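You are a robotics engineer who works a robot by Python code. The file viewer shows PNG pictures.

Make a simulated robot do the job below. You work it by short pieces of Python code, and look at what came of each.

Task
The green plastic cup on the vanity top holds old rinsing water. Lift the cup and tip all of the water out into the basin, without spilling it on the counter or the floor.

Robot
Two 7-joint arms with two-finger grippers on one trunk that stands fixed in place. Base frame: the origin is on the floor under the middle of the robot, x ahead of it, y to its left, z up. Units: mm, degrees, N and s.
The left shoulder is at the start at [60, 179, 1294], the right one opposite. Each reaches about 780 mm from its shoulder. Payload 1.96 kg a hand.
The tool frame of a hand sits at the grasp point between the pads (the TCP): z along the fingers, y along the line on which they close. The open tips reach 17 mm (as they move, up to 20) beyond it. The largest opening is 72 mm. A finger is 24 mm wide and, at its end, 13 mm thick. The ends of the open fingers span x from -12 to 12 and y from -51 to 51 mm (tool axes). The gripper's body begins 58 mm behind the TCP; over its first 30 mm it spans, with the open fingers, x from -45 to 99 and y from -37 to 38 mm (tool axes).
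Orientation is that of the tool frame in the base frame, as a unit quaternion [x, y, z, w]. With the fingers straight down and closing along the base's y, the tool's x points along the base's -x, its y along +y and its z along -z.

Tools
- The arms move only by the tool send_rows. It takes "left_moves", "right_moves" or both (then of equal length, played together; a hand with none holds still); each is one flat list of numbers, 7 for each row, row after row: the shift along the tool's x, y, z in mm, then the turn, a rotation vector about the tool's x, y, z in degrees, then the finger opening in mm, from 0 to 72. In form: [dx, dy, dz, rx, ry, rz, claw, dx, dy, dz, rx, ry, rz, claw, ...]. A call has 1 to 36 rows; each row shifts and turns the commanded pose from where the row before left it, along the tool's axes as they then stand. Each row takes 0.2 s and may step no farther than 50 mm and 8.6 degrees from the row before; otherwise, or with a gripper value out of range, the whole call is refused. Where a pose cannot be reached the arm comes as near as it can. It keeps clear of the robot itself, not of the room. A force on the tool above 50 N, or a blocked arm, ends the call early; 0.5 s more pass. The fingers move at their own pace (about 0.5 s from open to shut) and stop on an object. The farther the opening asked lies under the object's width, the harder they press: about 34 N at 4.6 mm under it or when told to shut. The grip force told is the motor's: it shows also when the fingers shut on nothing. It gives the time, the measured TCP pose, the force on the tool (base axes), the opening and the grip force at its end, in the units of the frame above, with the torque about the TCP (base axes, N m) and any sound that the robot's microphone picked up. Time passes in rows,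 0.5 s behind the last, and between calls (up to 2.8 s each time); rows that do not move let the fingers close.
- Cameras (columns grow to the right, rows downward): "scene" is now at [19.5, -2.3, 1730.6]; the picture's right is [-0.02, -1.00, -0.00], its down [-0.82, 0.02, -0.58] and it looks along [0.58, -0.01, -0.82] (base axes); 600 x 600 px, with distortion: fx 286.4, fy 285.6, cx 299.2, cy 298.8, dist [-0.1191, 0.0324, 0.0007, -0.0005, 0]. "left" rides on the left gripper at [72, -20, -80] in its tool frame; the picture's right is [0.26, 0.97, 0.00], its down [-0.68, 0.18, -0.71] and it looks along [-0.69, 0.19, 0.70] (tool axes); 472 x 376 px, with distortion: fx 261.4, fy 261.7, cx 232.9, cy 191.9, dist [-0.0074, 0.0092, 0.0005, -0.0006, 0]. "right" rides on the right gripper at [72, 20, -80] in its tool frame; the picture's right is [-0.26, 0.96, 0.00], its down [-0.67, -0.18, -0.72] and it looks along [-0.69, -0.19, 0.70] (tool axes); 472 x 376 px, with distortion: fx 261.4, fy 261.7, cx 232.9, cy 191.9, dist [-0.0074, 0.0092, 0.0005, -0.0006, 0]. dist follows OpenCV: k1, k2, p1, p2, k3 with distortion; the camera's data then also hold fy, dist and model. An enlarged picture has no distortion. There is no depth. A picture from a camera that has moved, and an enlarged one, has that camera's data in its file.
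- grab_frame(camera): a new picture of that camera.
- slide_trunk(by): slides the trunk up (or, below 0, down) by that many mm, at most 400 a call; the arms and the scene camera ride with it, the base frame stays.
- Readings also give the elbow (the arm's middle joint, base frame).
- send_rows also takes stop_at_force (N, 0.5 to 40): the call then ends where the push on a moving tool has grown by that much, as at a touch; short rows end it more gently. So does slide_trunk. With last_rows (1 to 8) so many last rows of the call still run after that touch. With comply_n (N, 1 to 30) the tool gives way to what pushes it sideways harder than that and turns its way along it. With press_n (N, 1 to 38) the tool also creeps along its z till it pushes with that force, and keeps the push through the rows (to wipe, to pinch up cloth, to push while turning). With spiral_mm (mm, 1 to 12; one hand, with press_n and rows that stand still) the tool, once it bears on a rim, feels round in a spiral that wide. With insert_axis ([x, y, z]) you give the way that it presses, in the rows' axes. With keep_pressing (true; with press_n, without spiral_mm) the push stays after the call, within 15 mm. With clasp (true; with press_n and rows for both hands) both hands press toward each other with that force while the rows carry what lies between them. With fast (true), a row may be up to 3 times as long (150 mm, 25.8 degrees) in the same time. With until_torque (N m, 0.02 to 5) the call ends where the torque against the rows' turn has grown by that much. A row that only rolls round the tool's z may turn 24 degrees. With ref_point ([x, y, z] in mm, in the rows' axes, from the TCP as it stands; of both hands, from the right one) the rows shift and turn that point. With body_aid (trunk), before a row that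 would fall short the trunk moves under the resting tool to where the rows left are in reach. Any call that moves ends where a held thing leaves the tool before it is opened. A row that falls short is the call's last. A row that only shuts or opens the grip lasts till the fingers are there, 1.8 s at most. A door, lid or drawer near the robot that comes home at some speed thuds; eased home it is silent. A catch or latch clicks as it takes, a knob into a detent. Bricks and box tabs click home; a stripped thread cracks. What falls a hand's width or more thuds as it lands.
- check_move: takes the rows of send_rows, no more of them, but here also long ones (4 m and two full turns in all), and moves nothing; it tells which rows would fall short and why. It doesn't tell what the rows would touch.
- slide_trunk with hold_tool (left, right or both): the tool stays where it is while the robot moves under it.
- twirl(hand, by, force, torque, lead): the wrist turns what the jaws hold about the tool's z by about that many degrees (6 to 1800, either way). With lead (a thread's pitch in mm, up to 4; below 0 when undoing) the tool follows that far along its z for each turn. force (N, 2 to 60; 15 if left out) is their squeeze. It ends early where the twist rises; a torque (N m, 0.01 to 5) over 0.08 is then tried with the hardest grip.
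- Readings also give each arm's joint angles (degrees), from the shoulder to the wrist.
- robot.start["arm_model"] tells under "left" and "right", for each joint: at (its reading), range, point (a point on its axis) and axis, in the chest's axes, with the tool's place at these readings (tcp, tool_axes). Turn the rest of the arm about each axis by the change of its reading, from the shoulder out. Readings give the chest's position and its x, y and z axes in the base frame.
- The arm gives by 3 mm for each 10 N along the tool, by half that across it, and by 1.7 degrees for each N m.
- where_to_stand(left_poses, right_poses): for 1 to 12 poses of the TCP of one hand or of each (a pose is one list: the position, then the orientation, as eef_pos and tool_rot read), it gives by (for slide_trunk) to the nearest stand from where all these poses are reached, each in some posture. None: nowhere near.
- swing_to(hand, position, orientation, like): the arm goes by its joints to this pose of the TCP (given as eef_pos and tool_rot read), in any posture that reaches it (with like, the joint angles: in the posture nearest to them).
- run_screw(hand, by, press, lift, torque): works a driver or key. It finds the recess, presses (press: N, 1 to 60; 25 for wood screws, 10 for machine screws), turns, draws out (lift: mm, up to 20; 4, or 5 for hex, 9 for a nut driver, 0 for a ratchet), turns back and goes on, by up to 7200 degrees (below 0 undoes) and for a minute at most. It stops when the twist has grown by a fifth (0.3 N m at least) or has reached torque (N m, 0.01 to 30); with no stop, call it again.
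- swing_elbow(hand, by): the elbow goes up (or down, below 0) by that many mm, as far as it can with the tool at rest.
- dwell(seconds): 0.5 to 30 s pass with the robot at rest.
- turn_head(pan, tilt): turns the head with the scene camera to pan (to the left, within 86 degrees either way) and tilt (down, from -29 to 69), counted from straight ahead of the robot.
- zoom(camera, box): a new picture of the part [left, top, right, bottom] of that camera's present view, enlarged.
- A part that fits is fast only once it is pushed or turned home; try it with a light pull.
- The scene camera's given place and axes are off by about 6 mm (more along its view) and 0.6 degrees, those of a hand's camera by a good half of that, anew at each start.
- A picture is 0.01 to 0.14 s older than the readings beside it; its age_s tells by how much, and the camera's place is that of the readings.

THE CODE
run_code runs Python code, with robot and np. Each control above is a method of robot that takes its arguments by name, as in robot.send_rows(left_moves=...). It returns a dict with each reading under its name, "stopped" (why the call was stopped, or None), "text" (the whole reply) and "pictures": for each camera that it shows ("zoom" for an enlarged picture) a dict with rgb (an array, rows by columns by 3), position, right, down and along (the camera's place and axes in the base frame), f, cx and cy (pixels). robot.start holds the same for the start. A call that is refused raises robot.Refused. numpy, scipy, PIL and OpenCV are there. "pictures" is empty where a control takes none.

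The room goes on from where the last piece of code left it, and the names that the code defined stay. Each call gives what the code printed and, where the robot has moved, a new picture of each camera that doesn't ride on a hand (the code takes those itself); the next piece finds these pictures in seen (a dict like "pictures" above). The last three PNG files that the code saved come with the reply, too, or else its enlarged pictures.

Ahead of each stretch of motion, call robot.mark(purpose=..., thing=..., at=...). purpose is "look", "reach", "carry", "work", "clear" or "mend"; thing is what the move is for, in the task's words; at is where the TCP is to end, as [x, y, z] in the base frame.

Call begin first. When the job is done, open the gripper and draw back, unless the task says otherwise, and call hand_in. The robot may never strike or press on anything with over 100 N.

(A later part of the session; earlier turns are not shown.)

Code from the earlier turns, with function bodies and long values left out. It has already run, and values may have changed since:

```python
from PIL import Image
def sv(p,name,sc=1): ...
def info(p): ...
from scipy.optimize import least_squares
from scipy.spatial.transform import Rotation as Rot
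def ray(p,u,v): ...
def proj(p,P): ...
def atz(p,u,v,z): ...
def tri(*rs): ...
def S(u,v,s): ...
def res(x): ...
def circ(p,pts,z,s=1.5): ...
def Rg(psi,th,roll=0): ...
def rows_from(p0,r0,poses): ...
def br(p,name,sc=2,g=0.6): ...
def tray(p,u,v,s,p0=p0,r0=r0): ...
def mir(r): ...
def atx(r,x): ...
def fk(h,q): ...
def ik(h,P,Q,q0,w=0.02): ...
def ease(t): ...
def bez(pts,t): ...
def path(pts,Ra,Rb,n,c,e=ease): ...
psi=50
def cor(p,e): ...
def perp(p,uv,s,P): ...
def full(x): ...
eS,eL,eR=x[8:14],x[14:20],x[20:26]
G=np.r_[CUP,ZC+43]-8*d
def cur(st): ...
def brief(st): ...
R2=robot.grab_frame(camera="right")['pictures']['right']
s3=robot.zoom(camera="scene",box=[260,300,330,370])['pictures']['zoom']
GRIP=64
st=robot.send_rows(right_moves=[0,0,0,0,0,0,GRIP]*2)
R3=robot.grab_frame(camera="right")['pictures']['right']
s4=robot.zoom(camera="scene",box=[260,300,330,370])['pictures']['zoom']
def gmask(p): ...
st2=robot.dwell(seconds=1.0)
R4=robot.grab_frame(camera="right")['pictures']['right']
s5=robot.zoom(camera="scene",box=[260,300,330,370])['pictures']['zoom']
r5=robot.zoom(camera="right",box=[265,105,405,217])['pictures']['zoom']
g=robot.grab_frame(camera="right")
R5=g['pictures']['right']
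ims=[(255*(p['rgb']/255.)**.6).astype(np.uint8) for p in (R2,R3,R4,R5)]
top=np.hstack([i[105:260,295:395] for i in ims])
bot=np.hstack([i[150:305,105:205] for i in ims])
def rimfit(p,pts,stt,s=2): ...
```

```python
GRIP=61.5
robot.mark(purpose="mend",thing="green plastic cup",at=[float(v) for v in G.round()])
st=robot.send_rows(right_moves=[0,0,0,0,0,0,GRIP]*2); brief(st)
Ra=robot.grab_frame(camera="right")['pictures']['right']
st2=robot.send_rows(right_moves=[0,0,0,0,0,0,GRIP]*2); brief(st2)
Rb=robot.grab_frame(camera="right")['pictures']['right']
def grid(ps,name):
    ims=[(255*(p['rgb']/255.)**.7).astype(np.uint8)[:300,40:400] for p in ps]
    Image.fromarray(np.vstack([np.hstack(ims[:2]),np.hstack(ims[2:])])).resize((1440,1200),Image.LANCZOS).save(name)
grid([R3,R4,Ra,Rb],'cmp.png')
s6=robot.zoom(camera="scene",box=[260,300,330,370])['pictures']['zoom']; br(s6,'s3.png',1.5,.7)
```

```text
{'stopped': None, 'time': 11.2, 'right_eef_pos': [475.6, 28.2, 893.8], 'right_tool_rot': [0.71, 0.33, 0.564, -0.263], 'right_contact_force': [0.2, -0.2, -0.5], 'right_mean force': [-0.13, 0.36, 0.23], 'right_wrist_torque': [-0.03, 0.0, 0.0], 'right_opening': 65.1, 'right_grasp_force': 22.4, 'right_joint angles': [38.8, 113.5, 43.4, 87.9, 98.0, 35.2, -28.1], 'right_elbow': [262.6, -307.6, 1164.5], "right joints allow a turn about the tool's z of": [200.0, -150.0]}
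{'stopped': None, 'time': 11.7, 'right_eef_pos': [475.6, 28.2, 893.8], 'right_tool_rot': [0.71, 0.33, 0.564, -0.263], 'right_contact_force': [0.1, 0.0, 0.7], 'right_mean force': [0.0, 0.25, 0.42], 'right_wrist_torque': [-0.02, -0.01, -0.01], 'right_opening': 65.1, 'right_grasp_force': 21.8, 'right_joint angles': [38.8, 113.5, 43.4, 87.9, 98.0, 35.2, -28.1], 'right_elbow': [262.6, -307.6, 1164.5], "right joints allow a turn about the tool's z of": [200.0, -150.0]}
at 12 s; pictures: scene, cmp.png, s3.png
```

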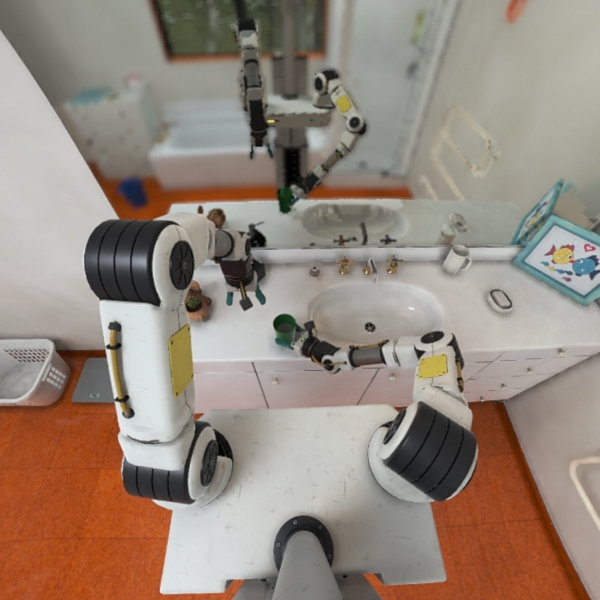

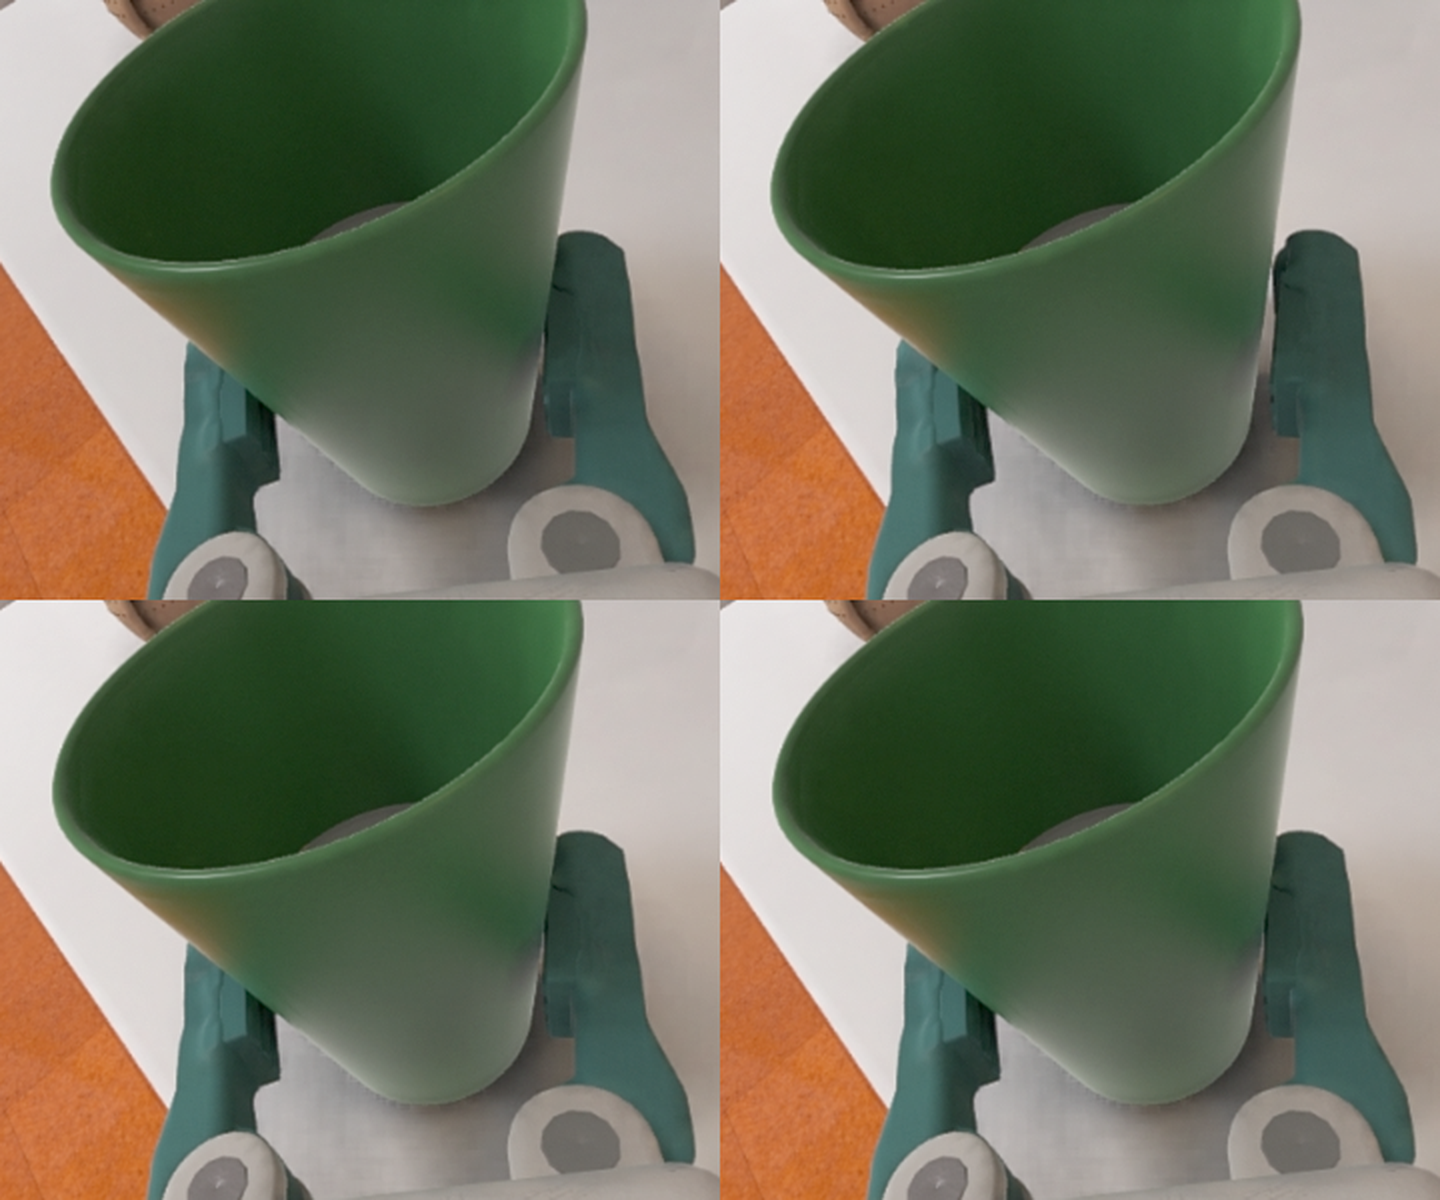

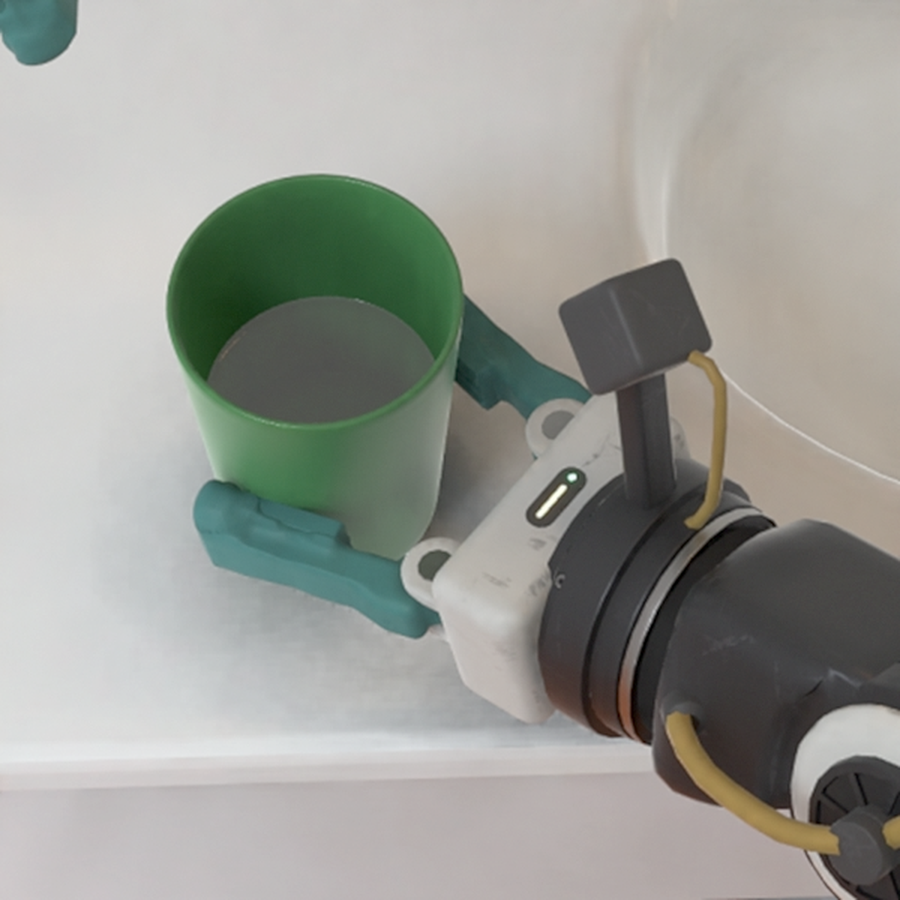

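```python
pG,rG=cur(st2)
pL=pG+[0,-3,22]
robot.mark(purpose="carry",thing="green plastic cup",at=[545,-165,930])
st=robot.send_rows(right_moves=rows_from(pG,rG,path([pG,pG+[0,0,12],pL],rG,rG,5,GRIP))); brief(st)
Rc=robot.grab_frame(camera="right")['pictures']['right']
s7=robot.zoom(camera="scene",box=[260,295,330,365])['pictures']['zoom']; br(s7,'s3.png',1.5,.7)
Rd=robot.grab_frame(camera="right")['pictures']['right']
grid([Ra,Rb,Rc,Rd],'cmp.png')
s8=robot.zoom(camera="scene",box=[300,235,450,385])['pictures']['zoom']; br(s8,'s8.png',1.5,1)
```

```text
{'stopped': None, 'time': 13.0, 'right_eef_pos': [476.9, 26.3, 915.2], 'right_tool_rot': [0.71, 0.331, 0.563, -0.264], 'right_contact_force': [-0.1, 0.0, -1.9], 'right_wrist_torque': [-0.01, 0.01, -0.04], 'right_opening': 65.1, 'right_grasp_force': 22.0, 'right_joint angles': [41.3, 110.6, 44.3, 93.3, 101.2, 33.7, -31.5], 'right_elbow': [259.2, -320.4, 1174.0], "right joints allow a turn about the tool's z of": [200.0, -150.0]}
at 13 s; pictures: scene, s3.png, cmp.png, s8.png
```

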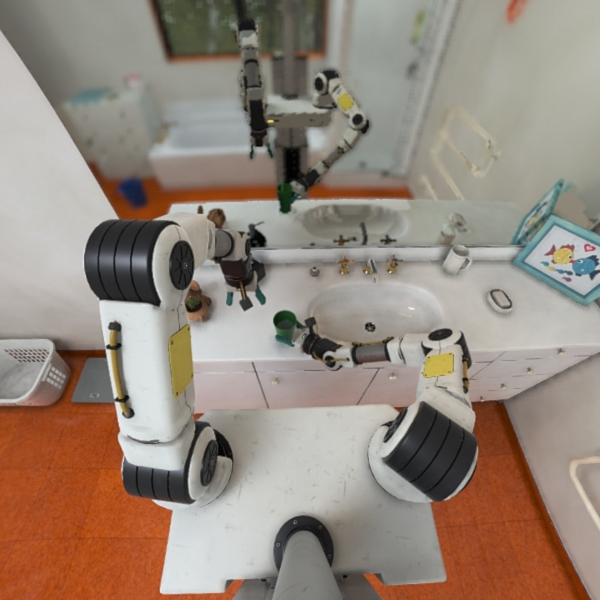

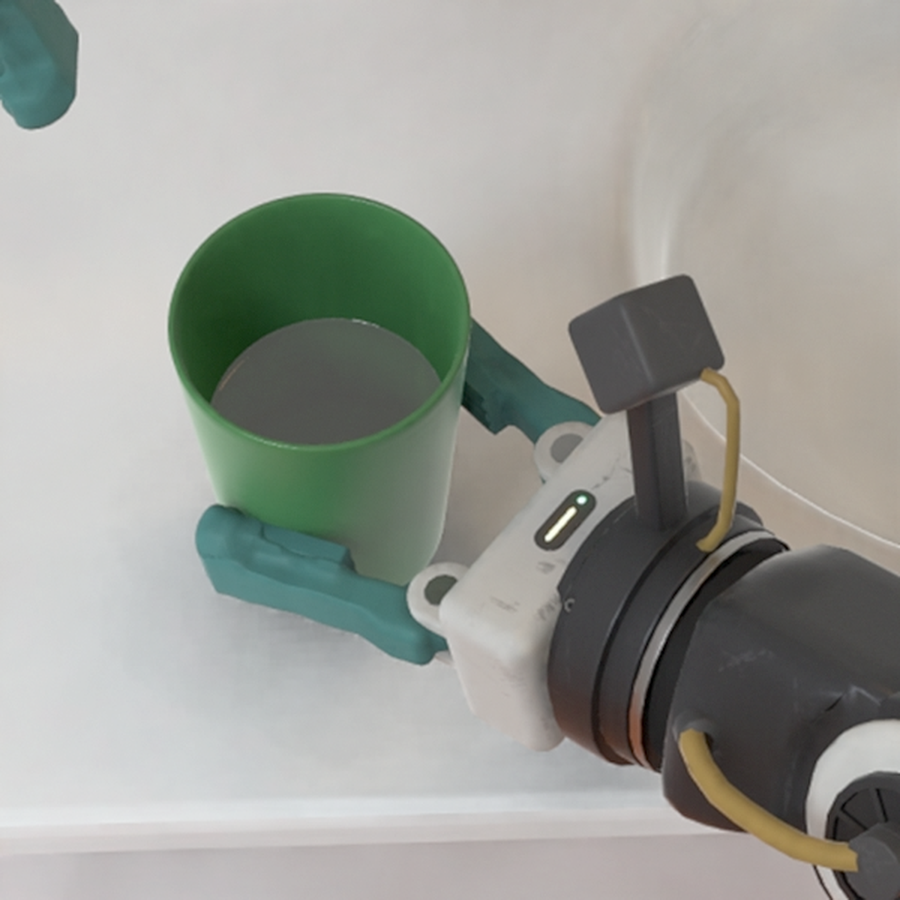

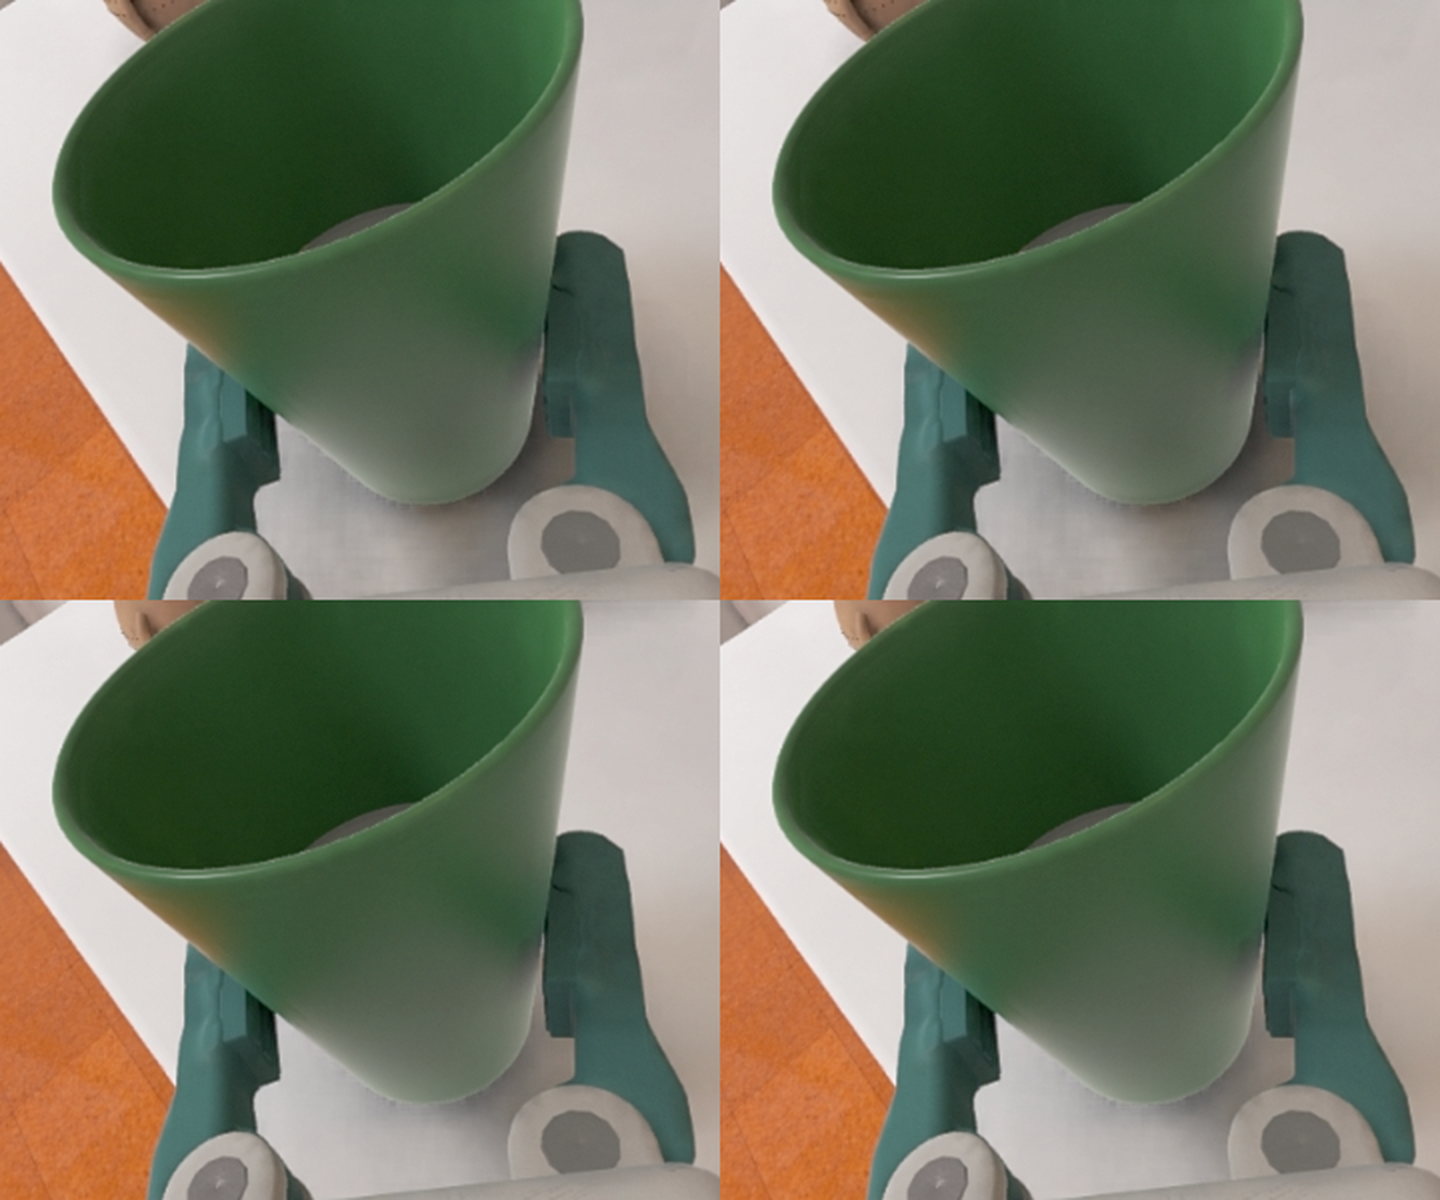

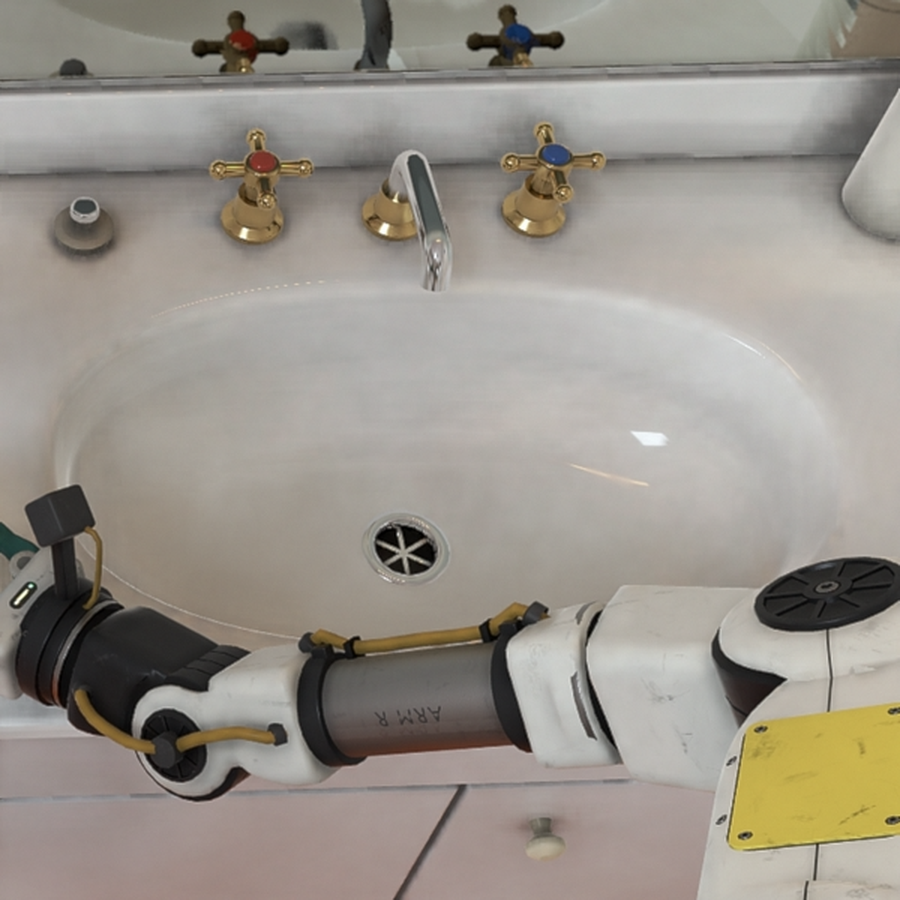

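```python
rimT=np.array([57.2,-1,-.8]); aT=rG.inv().apply([0,0,1])
def lip(Qq):
    a=Qq.apply(aT); g=np.array([0,0,-1.]); u=g-(g@a)*a; u/=np.linalg.norm(u)
    return Qq.apply(rimT)+36*u, np.degrees(np.arccos(a[2])), np.degrees(np.arctan2(a[1],a[0]))
pc=pL.copy(); PS=42
T0=np.array([535,-165,910.]); T1=np.array([550,-195,900.])
carry=[]
n=15
for i in range(1,n+1):
    t=ease(i/n); rl=35*ease(np.clip((i-8)/(n-8),0,1))
    Qq=Rot.from_euler('z',(PS-psi)*t,degrees=True)*rG*Rot.from_rotvec([0,0,np.radians(rl)])
    carry.append((bez([pc,[500,-60,940],T0],t),Qq,GRIP))
Qp=Rot.from_euler('z',PS-psi,degrees=True)*rG
rolls=np.r_[38,43,48,52,np.arange(55,95,2.5),96,100,105,110,115,120,123,125]
pour=[(T0+(T1-T0)*ease((r_-35)/90),Qp*Rot.from_rotvec([0,0,np.radians(r_)]),GRIP) for r_ in rolls]
for P,Qq,c in pour[::3]+pour[-1:]:
    l,t,az=lip(Qq); print('lip',(P+l).round(),'tilt',round(t),'az',round(az),'cam',(P+Qq.apply([80,20,-88])).round())
r=robot.check_move(right_moves=rows_from(pc,rG,carry+pour[1::2])); print(len(pour),r['text'])
if r['text'].startswith('every'):
    robot.mark(purpose="carry",thing="green plastic cup",at=T0.tolist())
    st=robot.send_rows(right_moves=rows_from(pc,rG,carry)); brief(st)
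    Re=robot.grab_frame(camera="right")['pictures']['right']; br(Re,'r.png',2,.7)
    s8=robot.zoom(camera="scene",box=[285,245,425,385])['pictures']['zoom']; br(s8,'s8.png',1.5,.9)
```

```text
lip [ 583. -207.  933.] tilt 37 az -53 cam [ 523. -263.  979.]
lip [ 585. -215.  916.] tilt 51 az -54 cam [ 529. -276.  961.]
lip [ 586. -219.  906.] tilt 58 az -55 cam [ 531. -284.  950.]
lip [ 586. -223.  897.] tilt 66 az -57 cam [ 532. -290.  939.]
lip [ 586. -226.  887.] tilt 73 az -58 cam [ 533. -296.  927.]
lip [ 585. -228.  877.] tilt 80 az -59 cam [ 532. -301.  915.]
lip [ 584. -229.  868.] tilt 87 az -61 cam [ 531. -305.  904.]
lip [ 581. -230.  858.] tilt 97 az -63 cam [ 528. -308.  889.]
lip [ 575. -225.  844.] tilt 110 az -68 cam [ 520. -307.  870.]
lip [ 570. -219.  838.] tilt 120 az -72 cam [ 512. -302.  859.]
lip [ 570. -219.  838.] tilt 120 az -72 cam [ 512. -302.  859.]
28 every row is in reach
{'stopped': None, 'time': 16.5, 'right_eef_pos': [535.9, -164.7, 909.7], 'right_tool_rot': [0.782, 0.048, 0.487, -0.387], 'right_contact_force': [0.1, 0.3, -2.6], 'right_wrist_torque': [-0.05, -0.01, -0.01], 'right_opening': 65.1, 'right_grasp_force': 21.8, 'right_joint angles': [50.7, 101.2, 34.9, 80.2, 79.3, 42.7, 37.8], 'right_elbow': [239.0, -364.0, 1215.3], "right joints allow a turn about the tool's z of": [130.0, -270.0]}
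at 17 s; pictures: scene, r.png, s8.png
```

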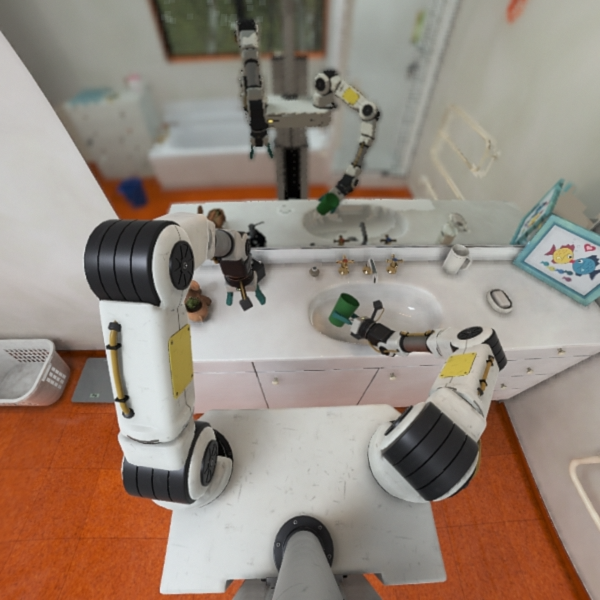

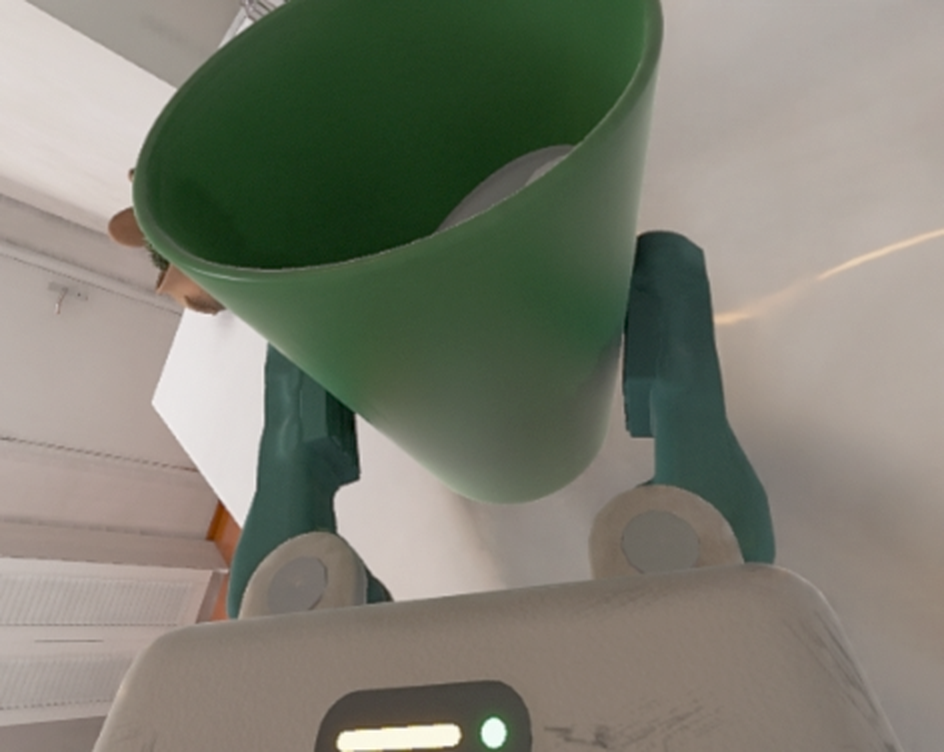

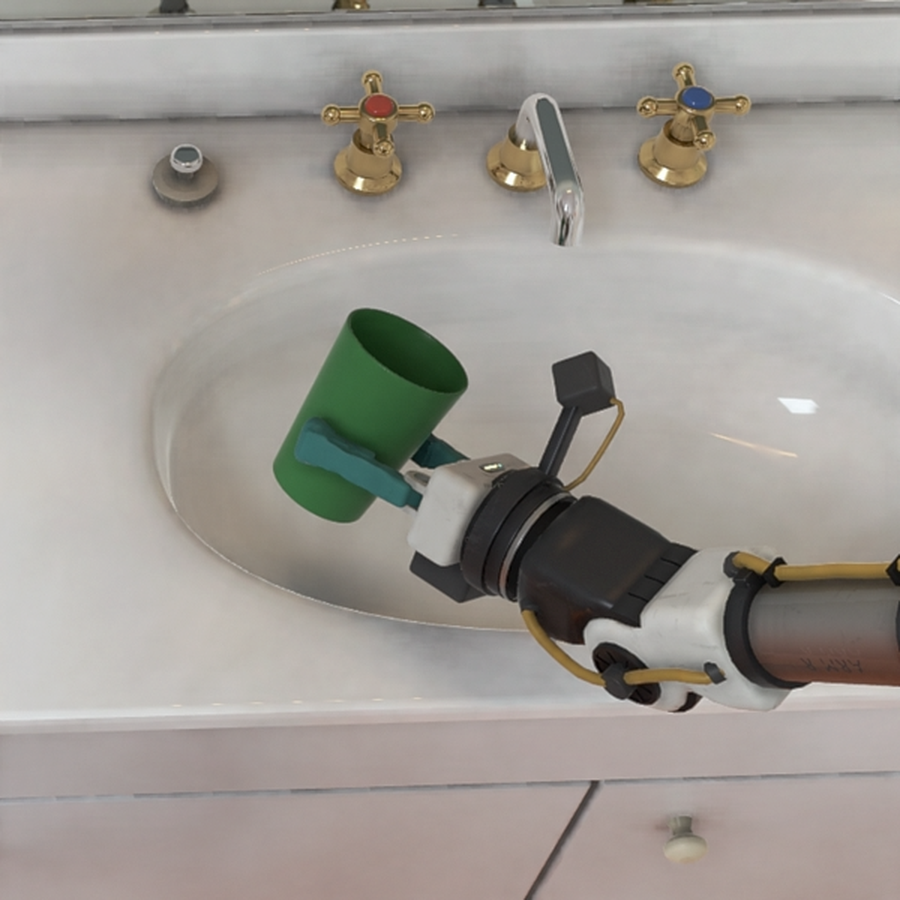

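```python
robot.mark(purpose="work",thing="water from the green plastic cup into the basin",at=T1.tolist())
st=robot.send_rows(right_moves=rows_from(carry[-1][0],carry[-1][1],pour+[pour[-1]]*7)); brief(st); print(st['text'].splitlines()[-3:])
Rf=robot.grab_frame(camera="right")['pictures']['right']; br(Rf,'r.png',2,.7)
s9=robot.zoom(camera="scene",box=[285,245,425,385])['pictures']['zoom']; br(s9,'s8.png',1.5,.9)
s10=robot.zoom(camera="scene",box=[300,170,380,250])['pictures']['zoom']; br(s10,'s10.png',1.5,.8)
```

```text
{'stopped': None, 'time': 23.6, 'right_eef_pos': [549.9, -194.6, 899.0], 'right_tool_rot': [-0.585, 0.518, -0.07, 0.62], 'right_contact_force': [-0.2, 0.7, -0.9], 'right_mean force': [0.11, -0.12, -0.66], 'right_wrist_torque': [0.0, -0.01, 0.0], 'right_opening': 65.1, 'right_grasp_force': 17.3, 'right_joint angles': [50.7, 104.7, 35.7, 70.2, 69.9, 44.7, 137.9], 'right_elbow': [235.9, -359.7, 1199.2], "right joints allow a turn about the tool's z of": [30.0, -330.0]}
['chest position: [2.9, -0.8, 1294.7]', 'chest axes: [[1.0, 0.0, -0.0021], [0.0, 1.0, 0.0008], [0.0021, -0.0008, 1.0]]', 'head pan, tilt: [-1.4, 54.7]']
at 24 s; pictures: scene, r.png, s8.png, s10.png
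```

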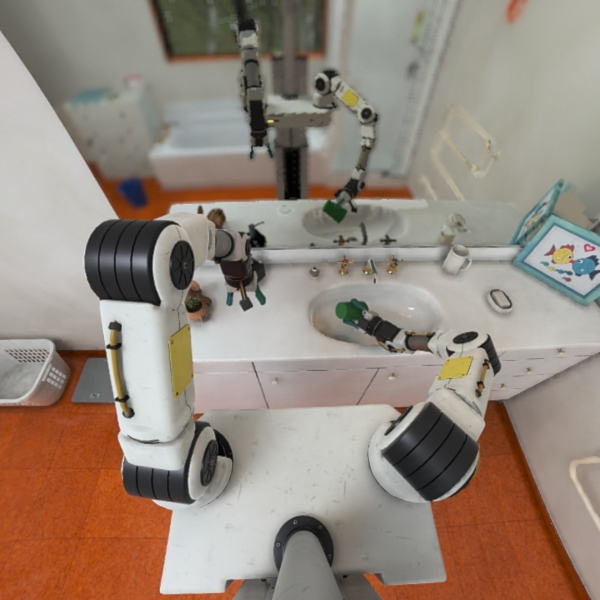

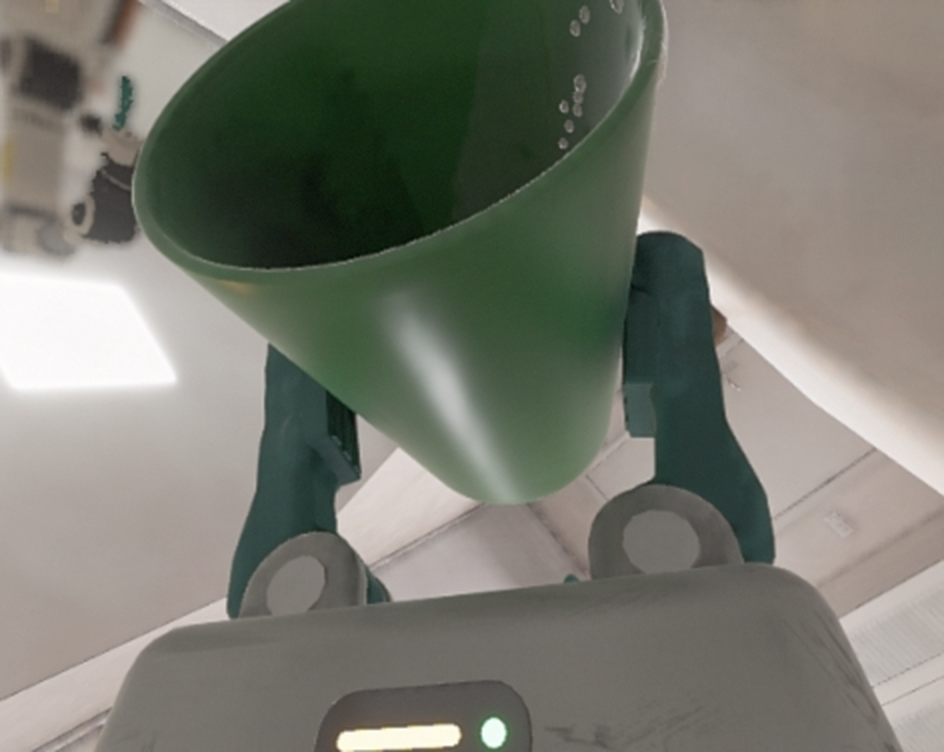

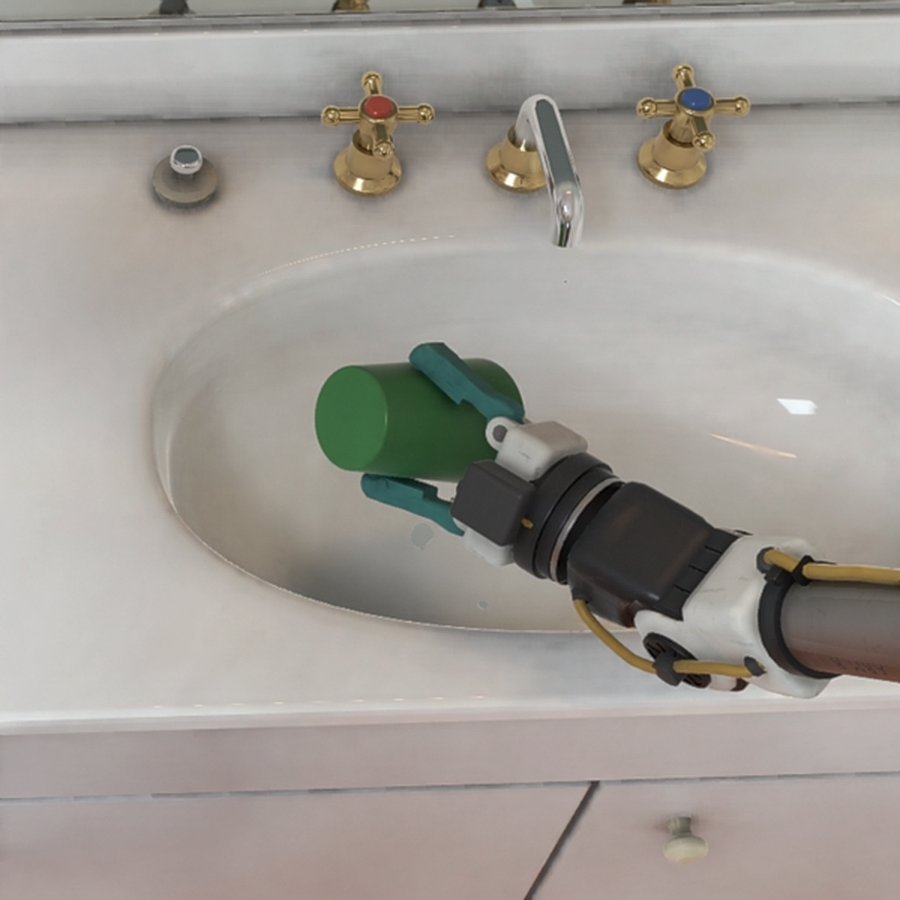

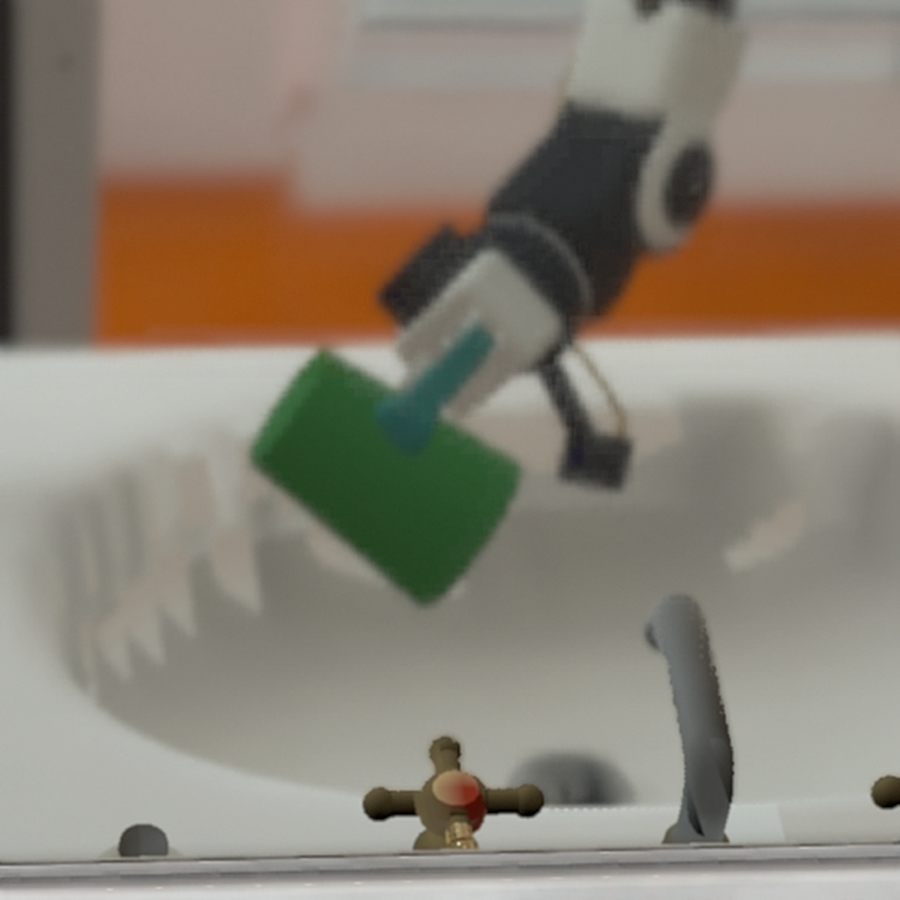

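```python
ra=robot.zoom(camera="right",box=[200,0,380,143])['pictures']['zoom']; br(ra,'ra.png',2,.7)
st=robot.send_rows(right_moves=[0,0,0,0,0,0,GRIP]*10); brief(st)
rb=robot.zoom(camera="right",box=[200,0,380,143])['pictures']['zoom']; br(rb,'rb.png',2,.7)
```

```text
{'stopped': None, 'time': 25.7, 'right_eef_pos': [550.0, -194.6, 899.0], 'right_tool_rot': [-0.585, 0.518, -0.07, 0.62], 'right_contact_force': [-0.4, -0.5, -0.4], 'right_mean force': [-0.04, 0.05, -0.36], 'right_wrist_torque': [0.01, 0.02, 0.02], 'right_opening': 65.1, 'right_grasp_force': 17.0, 'right_joint angles': [50.7, 104.7, 35.7, 70.2, 69.9, 44.7, 137.9], 'right_elbow': [235.9, -359.7, 1199.2], "right joints allow a turn about the tool's z of": [30.0, -330.0]}
at 26 s; pictures: scene, ra.png, rb.png
```

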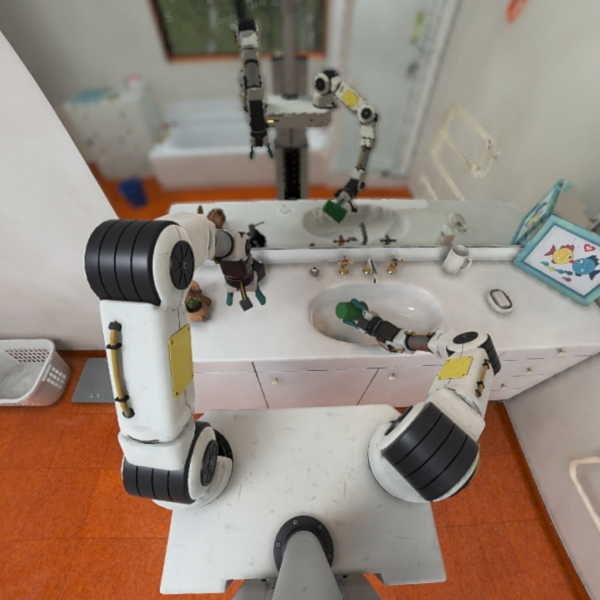

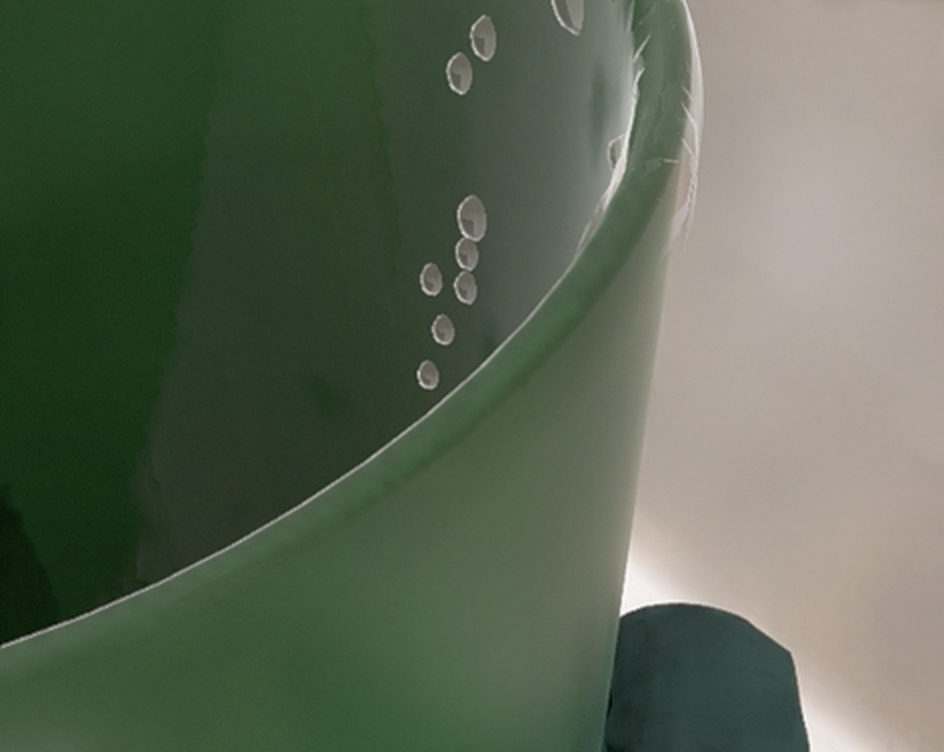

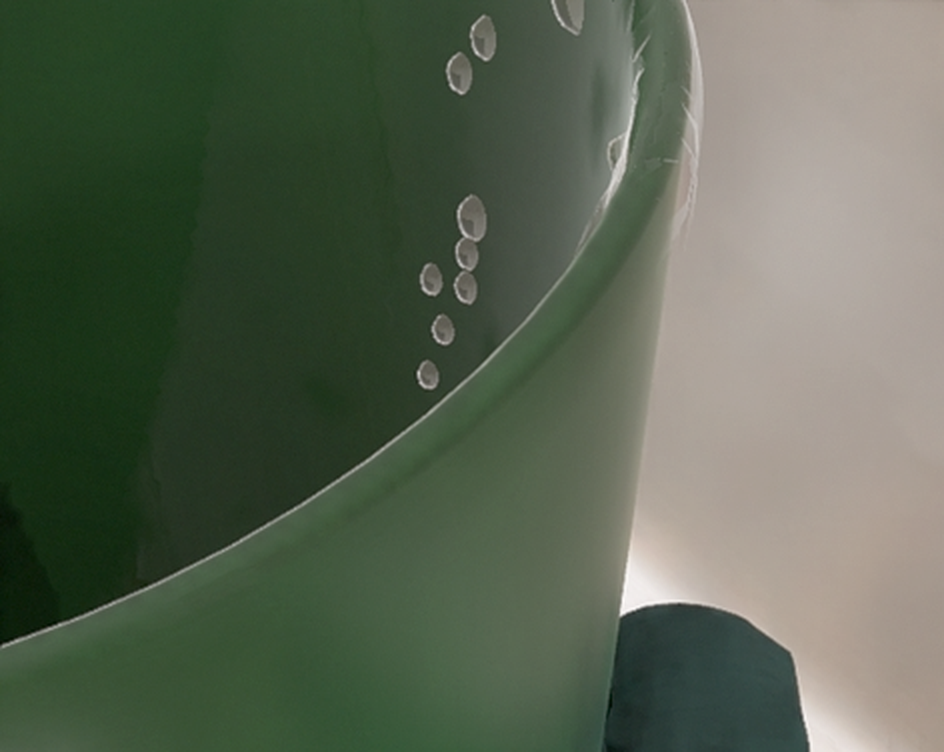

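```python
pS=np.array([473.3,24.8,pG[2]]); pH=pS+[0,0,5]
steps=np.r_[3,6,np.full(13,8.),6,4,2]; rl=125-np.cumsum(steps); print(rl)
back=[]; n=27
for i in range(1,n+1):
    r_=rl[min(i,len(rl))-1]
    t=ease(np.clip((i-11)/(n-11),0,1)); u=ease(min(1,i/14))
    P=bez([T0,[505,-70,930],pS+[0,0,45],pH],t)+(T1-T0)*(1-u)
    back.append((P,Rot.from_euler('z',(PS-psi)*(1-t),degrees=True)*rG*Rot.from_rotvec([0,0,np.radians(r_)]),GRIP))
rows=rows_from(pour[-1][0],pour[-1][1],back); A=np.array(rows).reshape(-1,7); print(np.linalg.norm(A[:,:3],axis=1).max(),np.linalg.norm(A[:,3:6],axis=1).max())
r=robot.check_move(right_moves=rows); print(r['text'])
if r['text'].startswith('every'):
    robot.mark(purpose="carry",thing="green plastic cup",at=pS.round().tolist())
    st=robot.send_rows(right_moves=rows); brief(st)
    Rg_=robot.grab_frame(camera="right")['pictures']['right']; br(Rg_,'r.png',2,.7)
    s11=robot.zoom(camera="scene",box=[260,300,330,370])['pictures']['zoom']; br(s11,'s3.png',1.5,.7)
```

```text
[122. 116. 108. 100.  92.  84.  76.  68.  60.  52.  44.  36.  28.  20.
  12.   6.   2.   0.]
23.566488273444232 8.130754445657383
every row is in reach
{'stopped': None, 'time': 31.8, 'right_eef_pos': [473.3, 24.3, 899.2], 'right_tool_rot': [0.71, 0.329, 0.564, -0.264], 'right_contact_force': [0.7, 0.0, -0.1], 'right_wrist_torque': [0.0, -0.03, 0.01], 'right_opening': 65.1, 'right_grasp_force': 17.1, 'right_joint angles': [55.7, 128.2, 53.5, 89.4, 74.8, 17.3, -25.8], 'right_elbow': [193.2, -326.7, 1109.1], "right joints allow a turn about the tool's z of": [200.0, -20.0]}
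at 32 s; pictures: scene, r.png, s3.png
```

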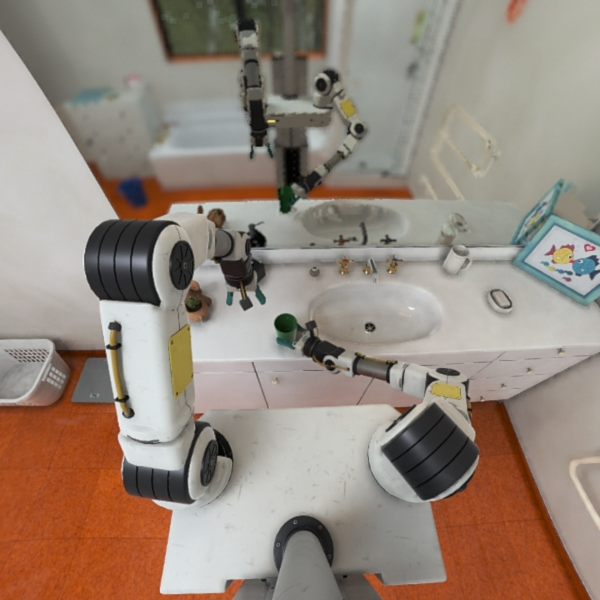

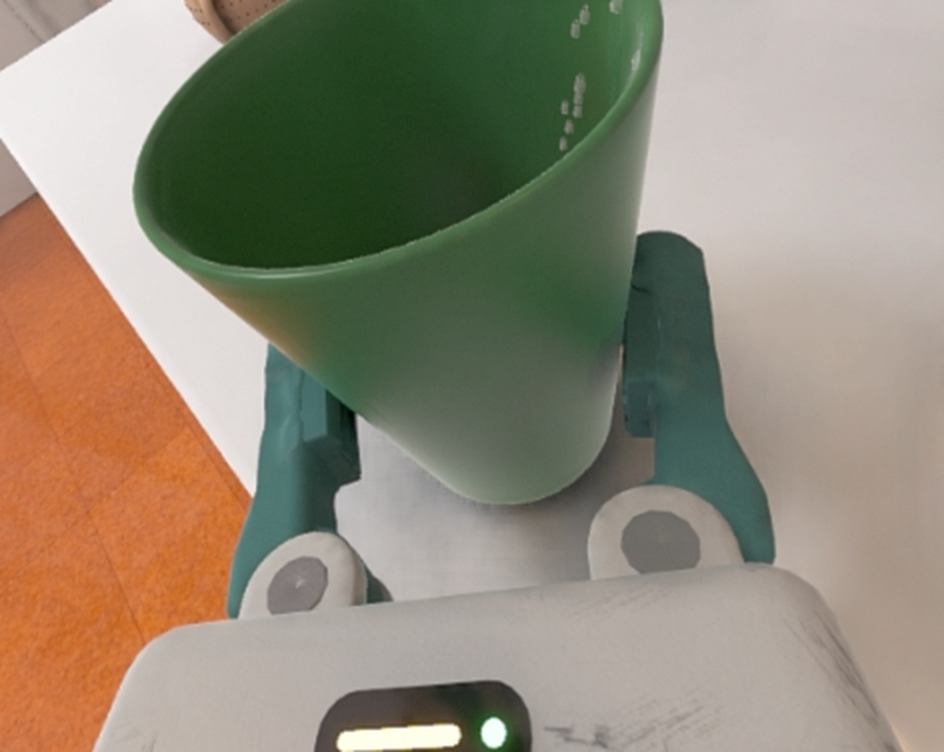

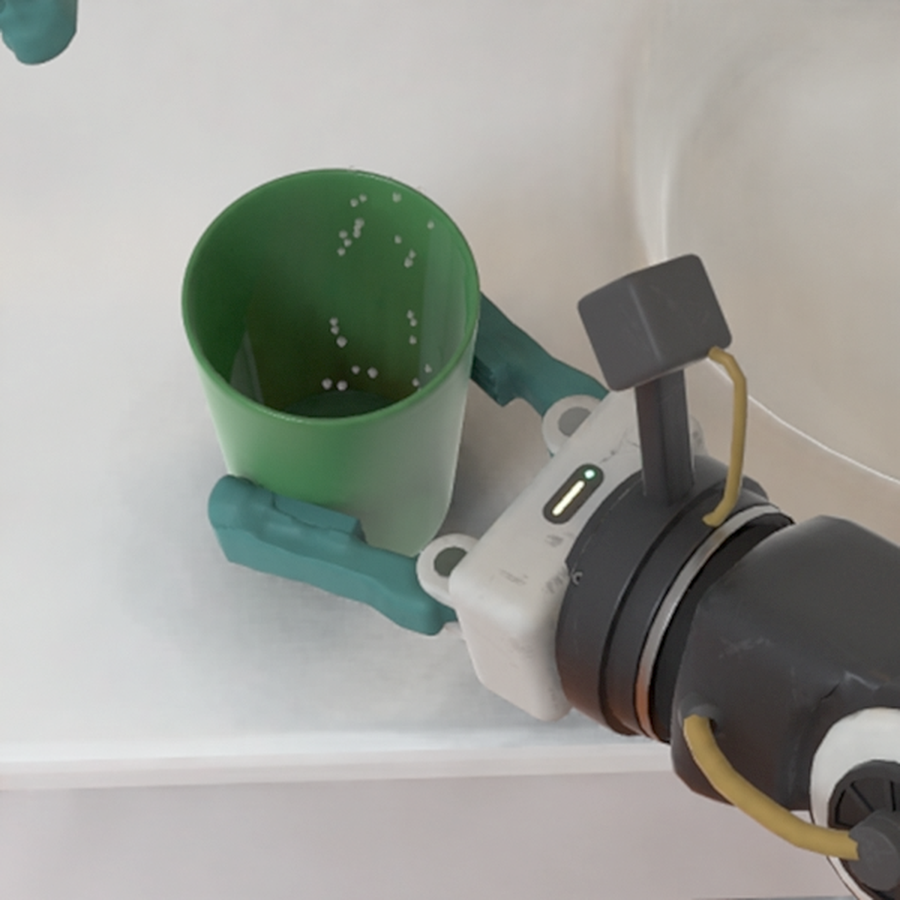

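```python
rows=rows_from(pH,rG,[(pH-[0,0,h],rG,GRIP) for h in (2.5,4.5,5.7,6.5)])
st=robot.send_rows(right_moves=rows,stop_at_force=3); brief(st)
Rh=robot.grab_frame(camera="right")['pictures']['right']; br(Rh,'r.png',2,.7)
```

```text
{'stopped': "stopped in row 4 (right hand): the force on the tool changed by as much as was asked; the commanded pose now lies on the row's line, as far along as the tool got", 'time': 33.2, 'right_eef_pos': [474.2, 24.0, 893.7], 'right_tool_rot': [0.71, 0.33, 0.564, -0.264], 'right_contact_force': [0.4, -0.2, 0.1], 'right_wrist_torque': [0.01, -0.03, 0.01], 'right_opening': 65.1, 'right_grasp_force': 17.1, 'right_joint angles': [54.8, 128.2, 53.3, 88.3, 74.3, 18.2, -24.9], 'right_elbow': [200.4, -324.4, 1110.5], "right joints allow a turn about the tool's z of": [200.0, -20.0]}
at 33 s; pictures: scene, r.png
```

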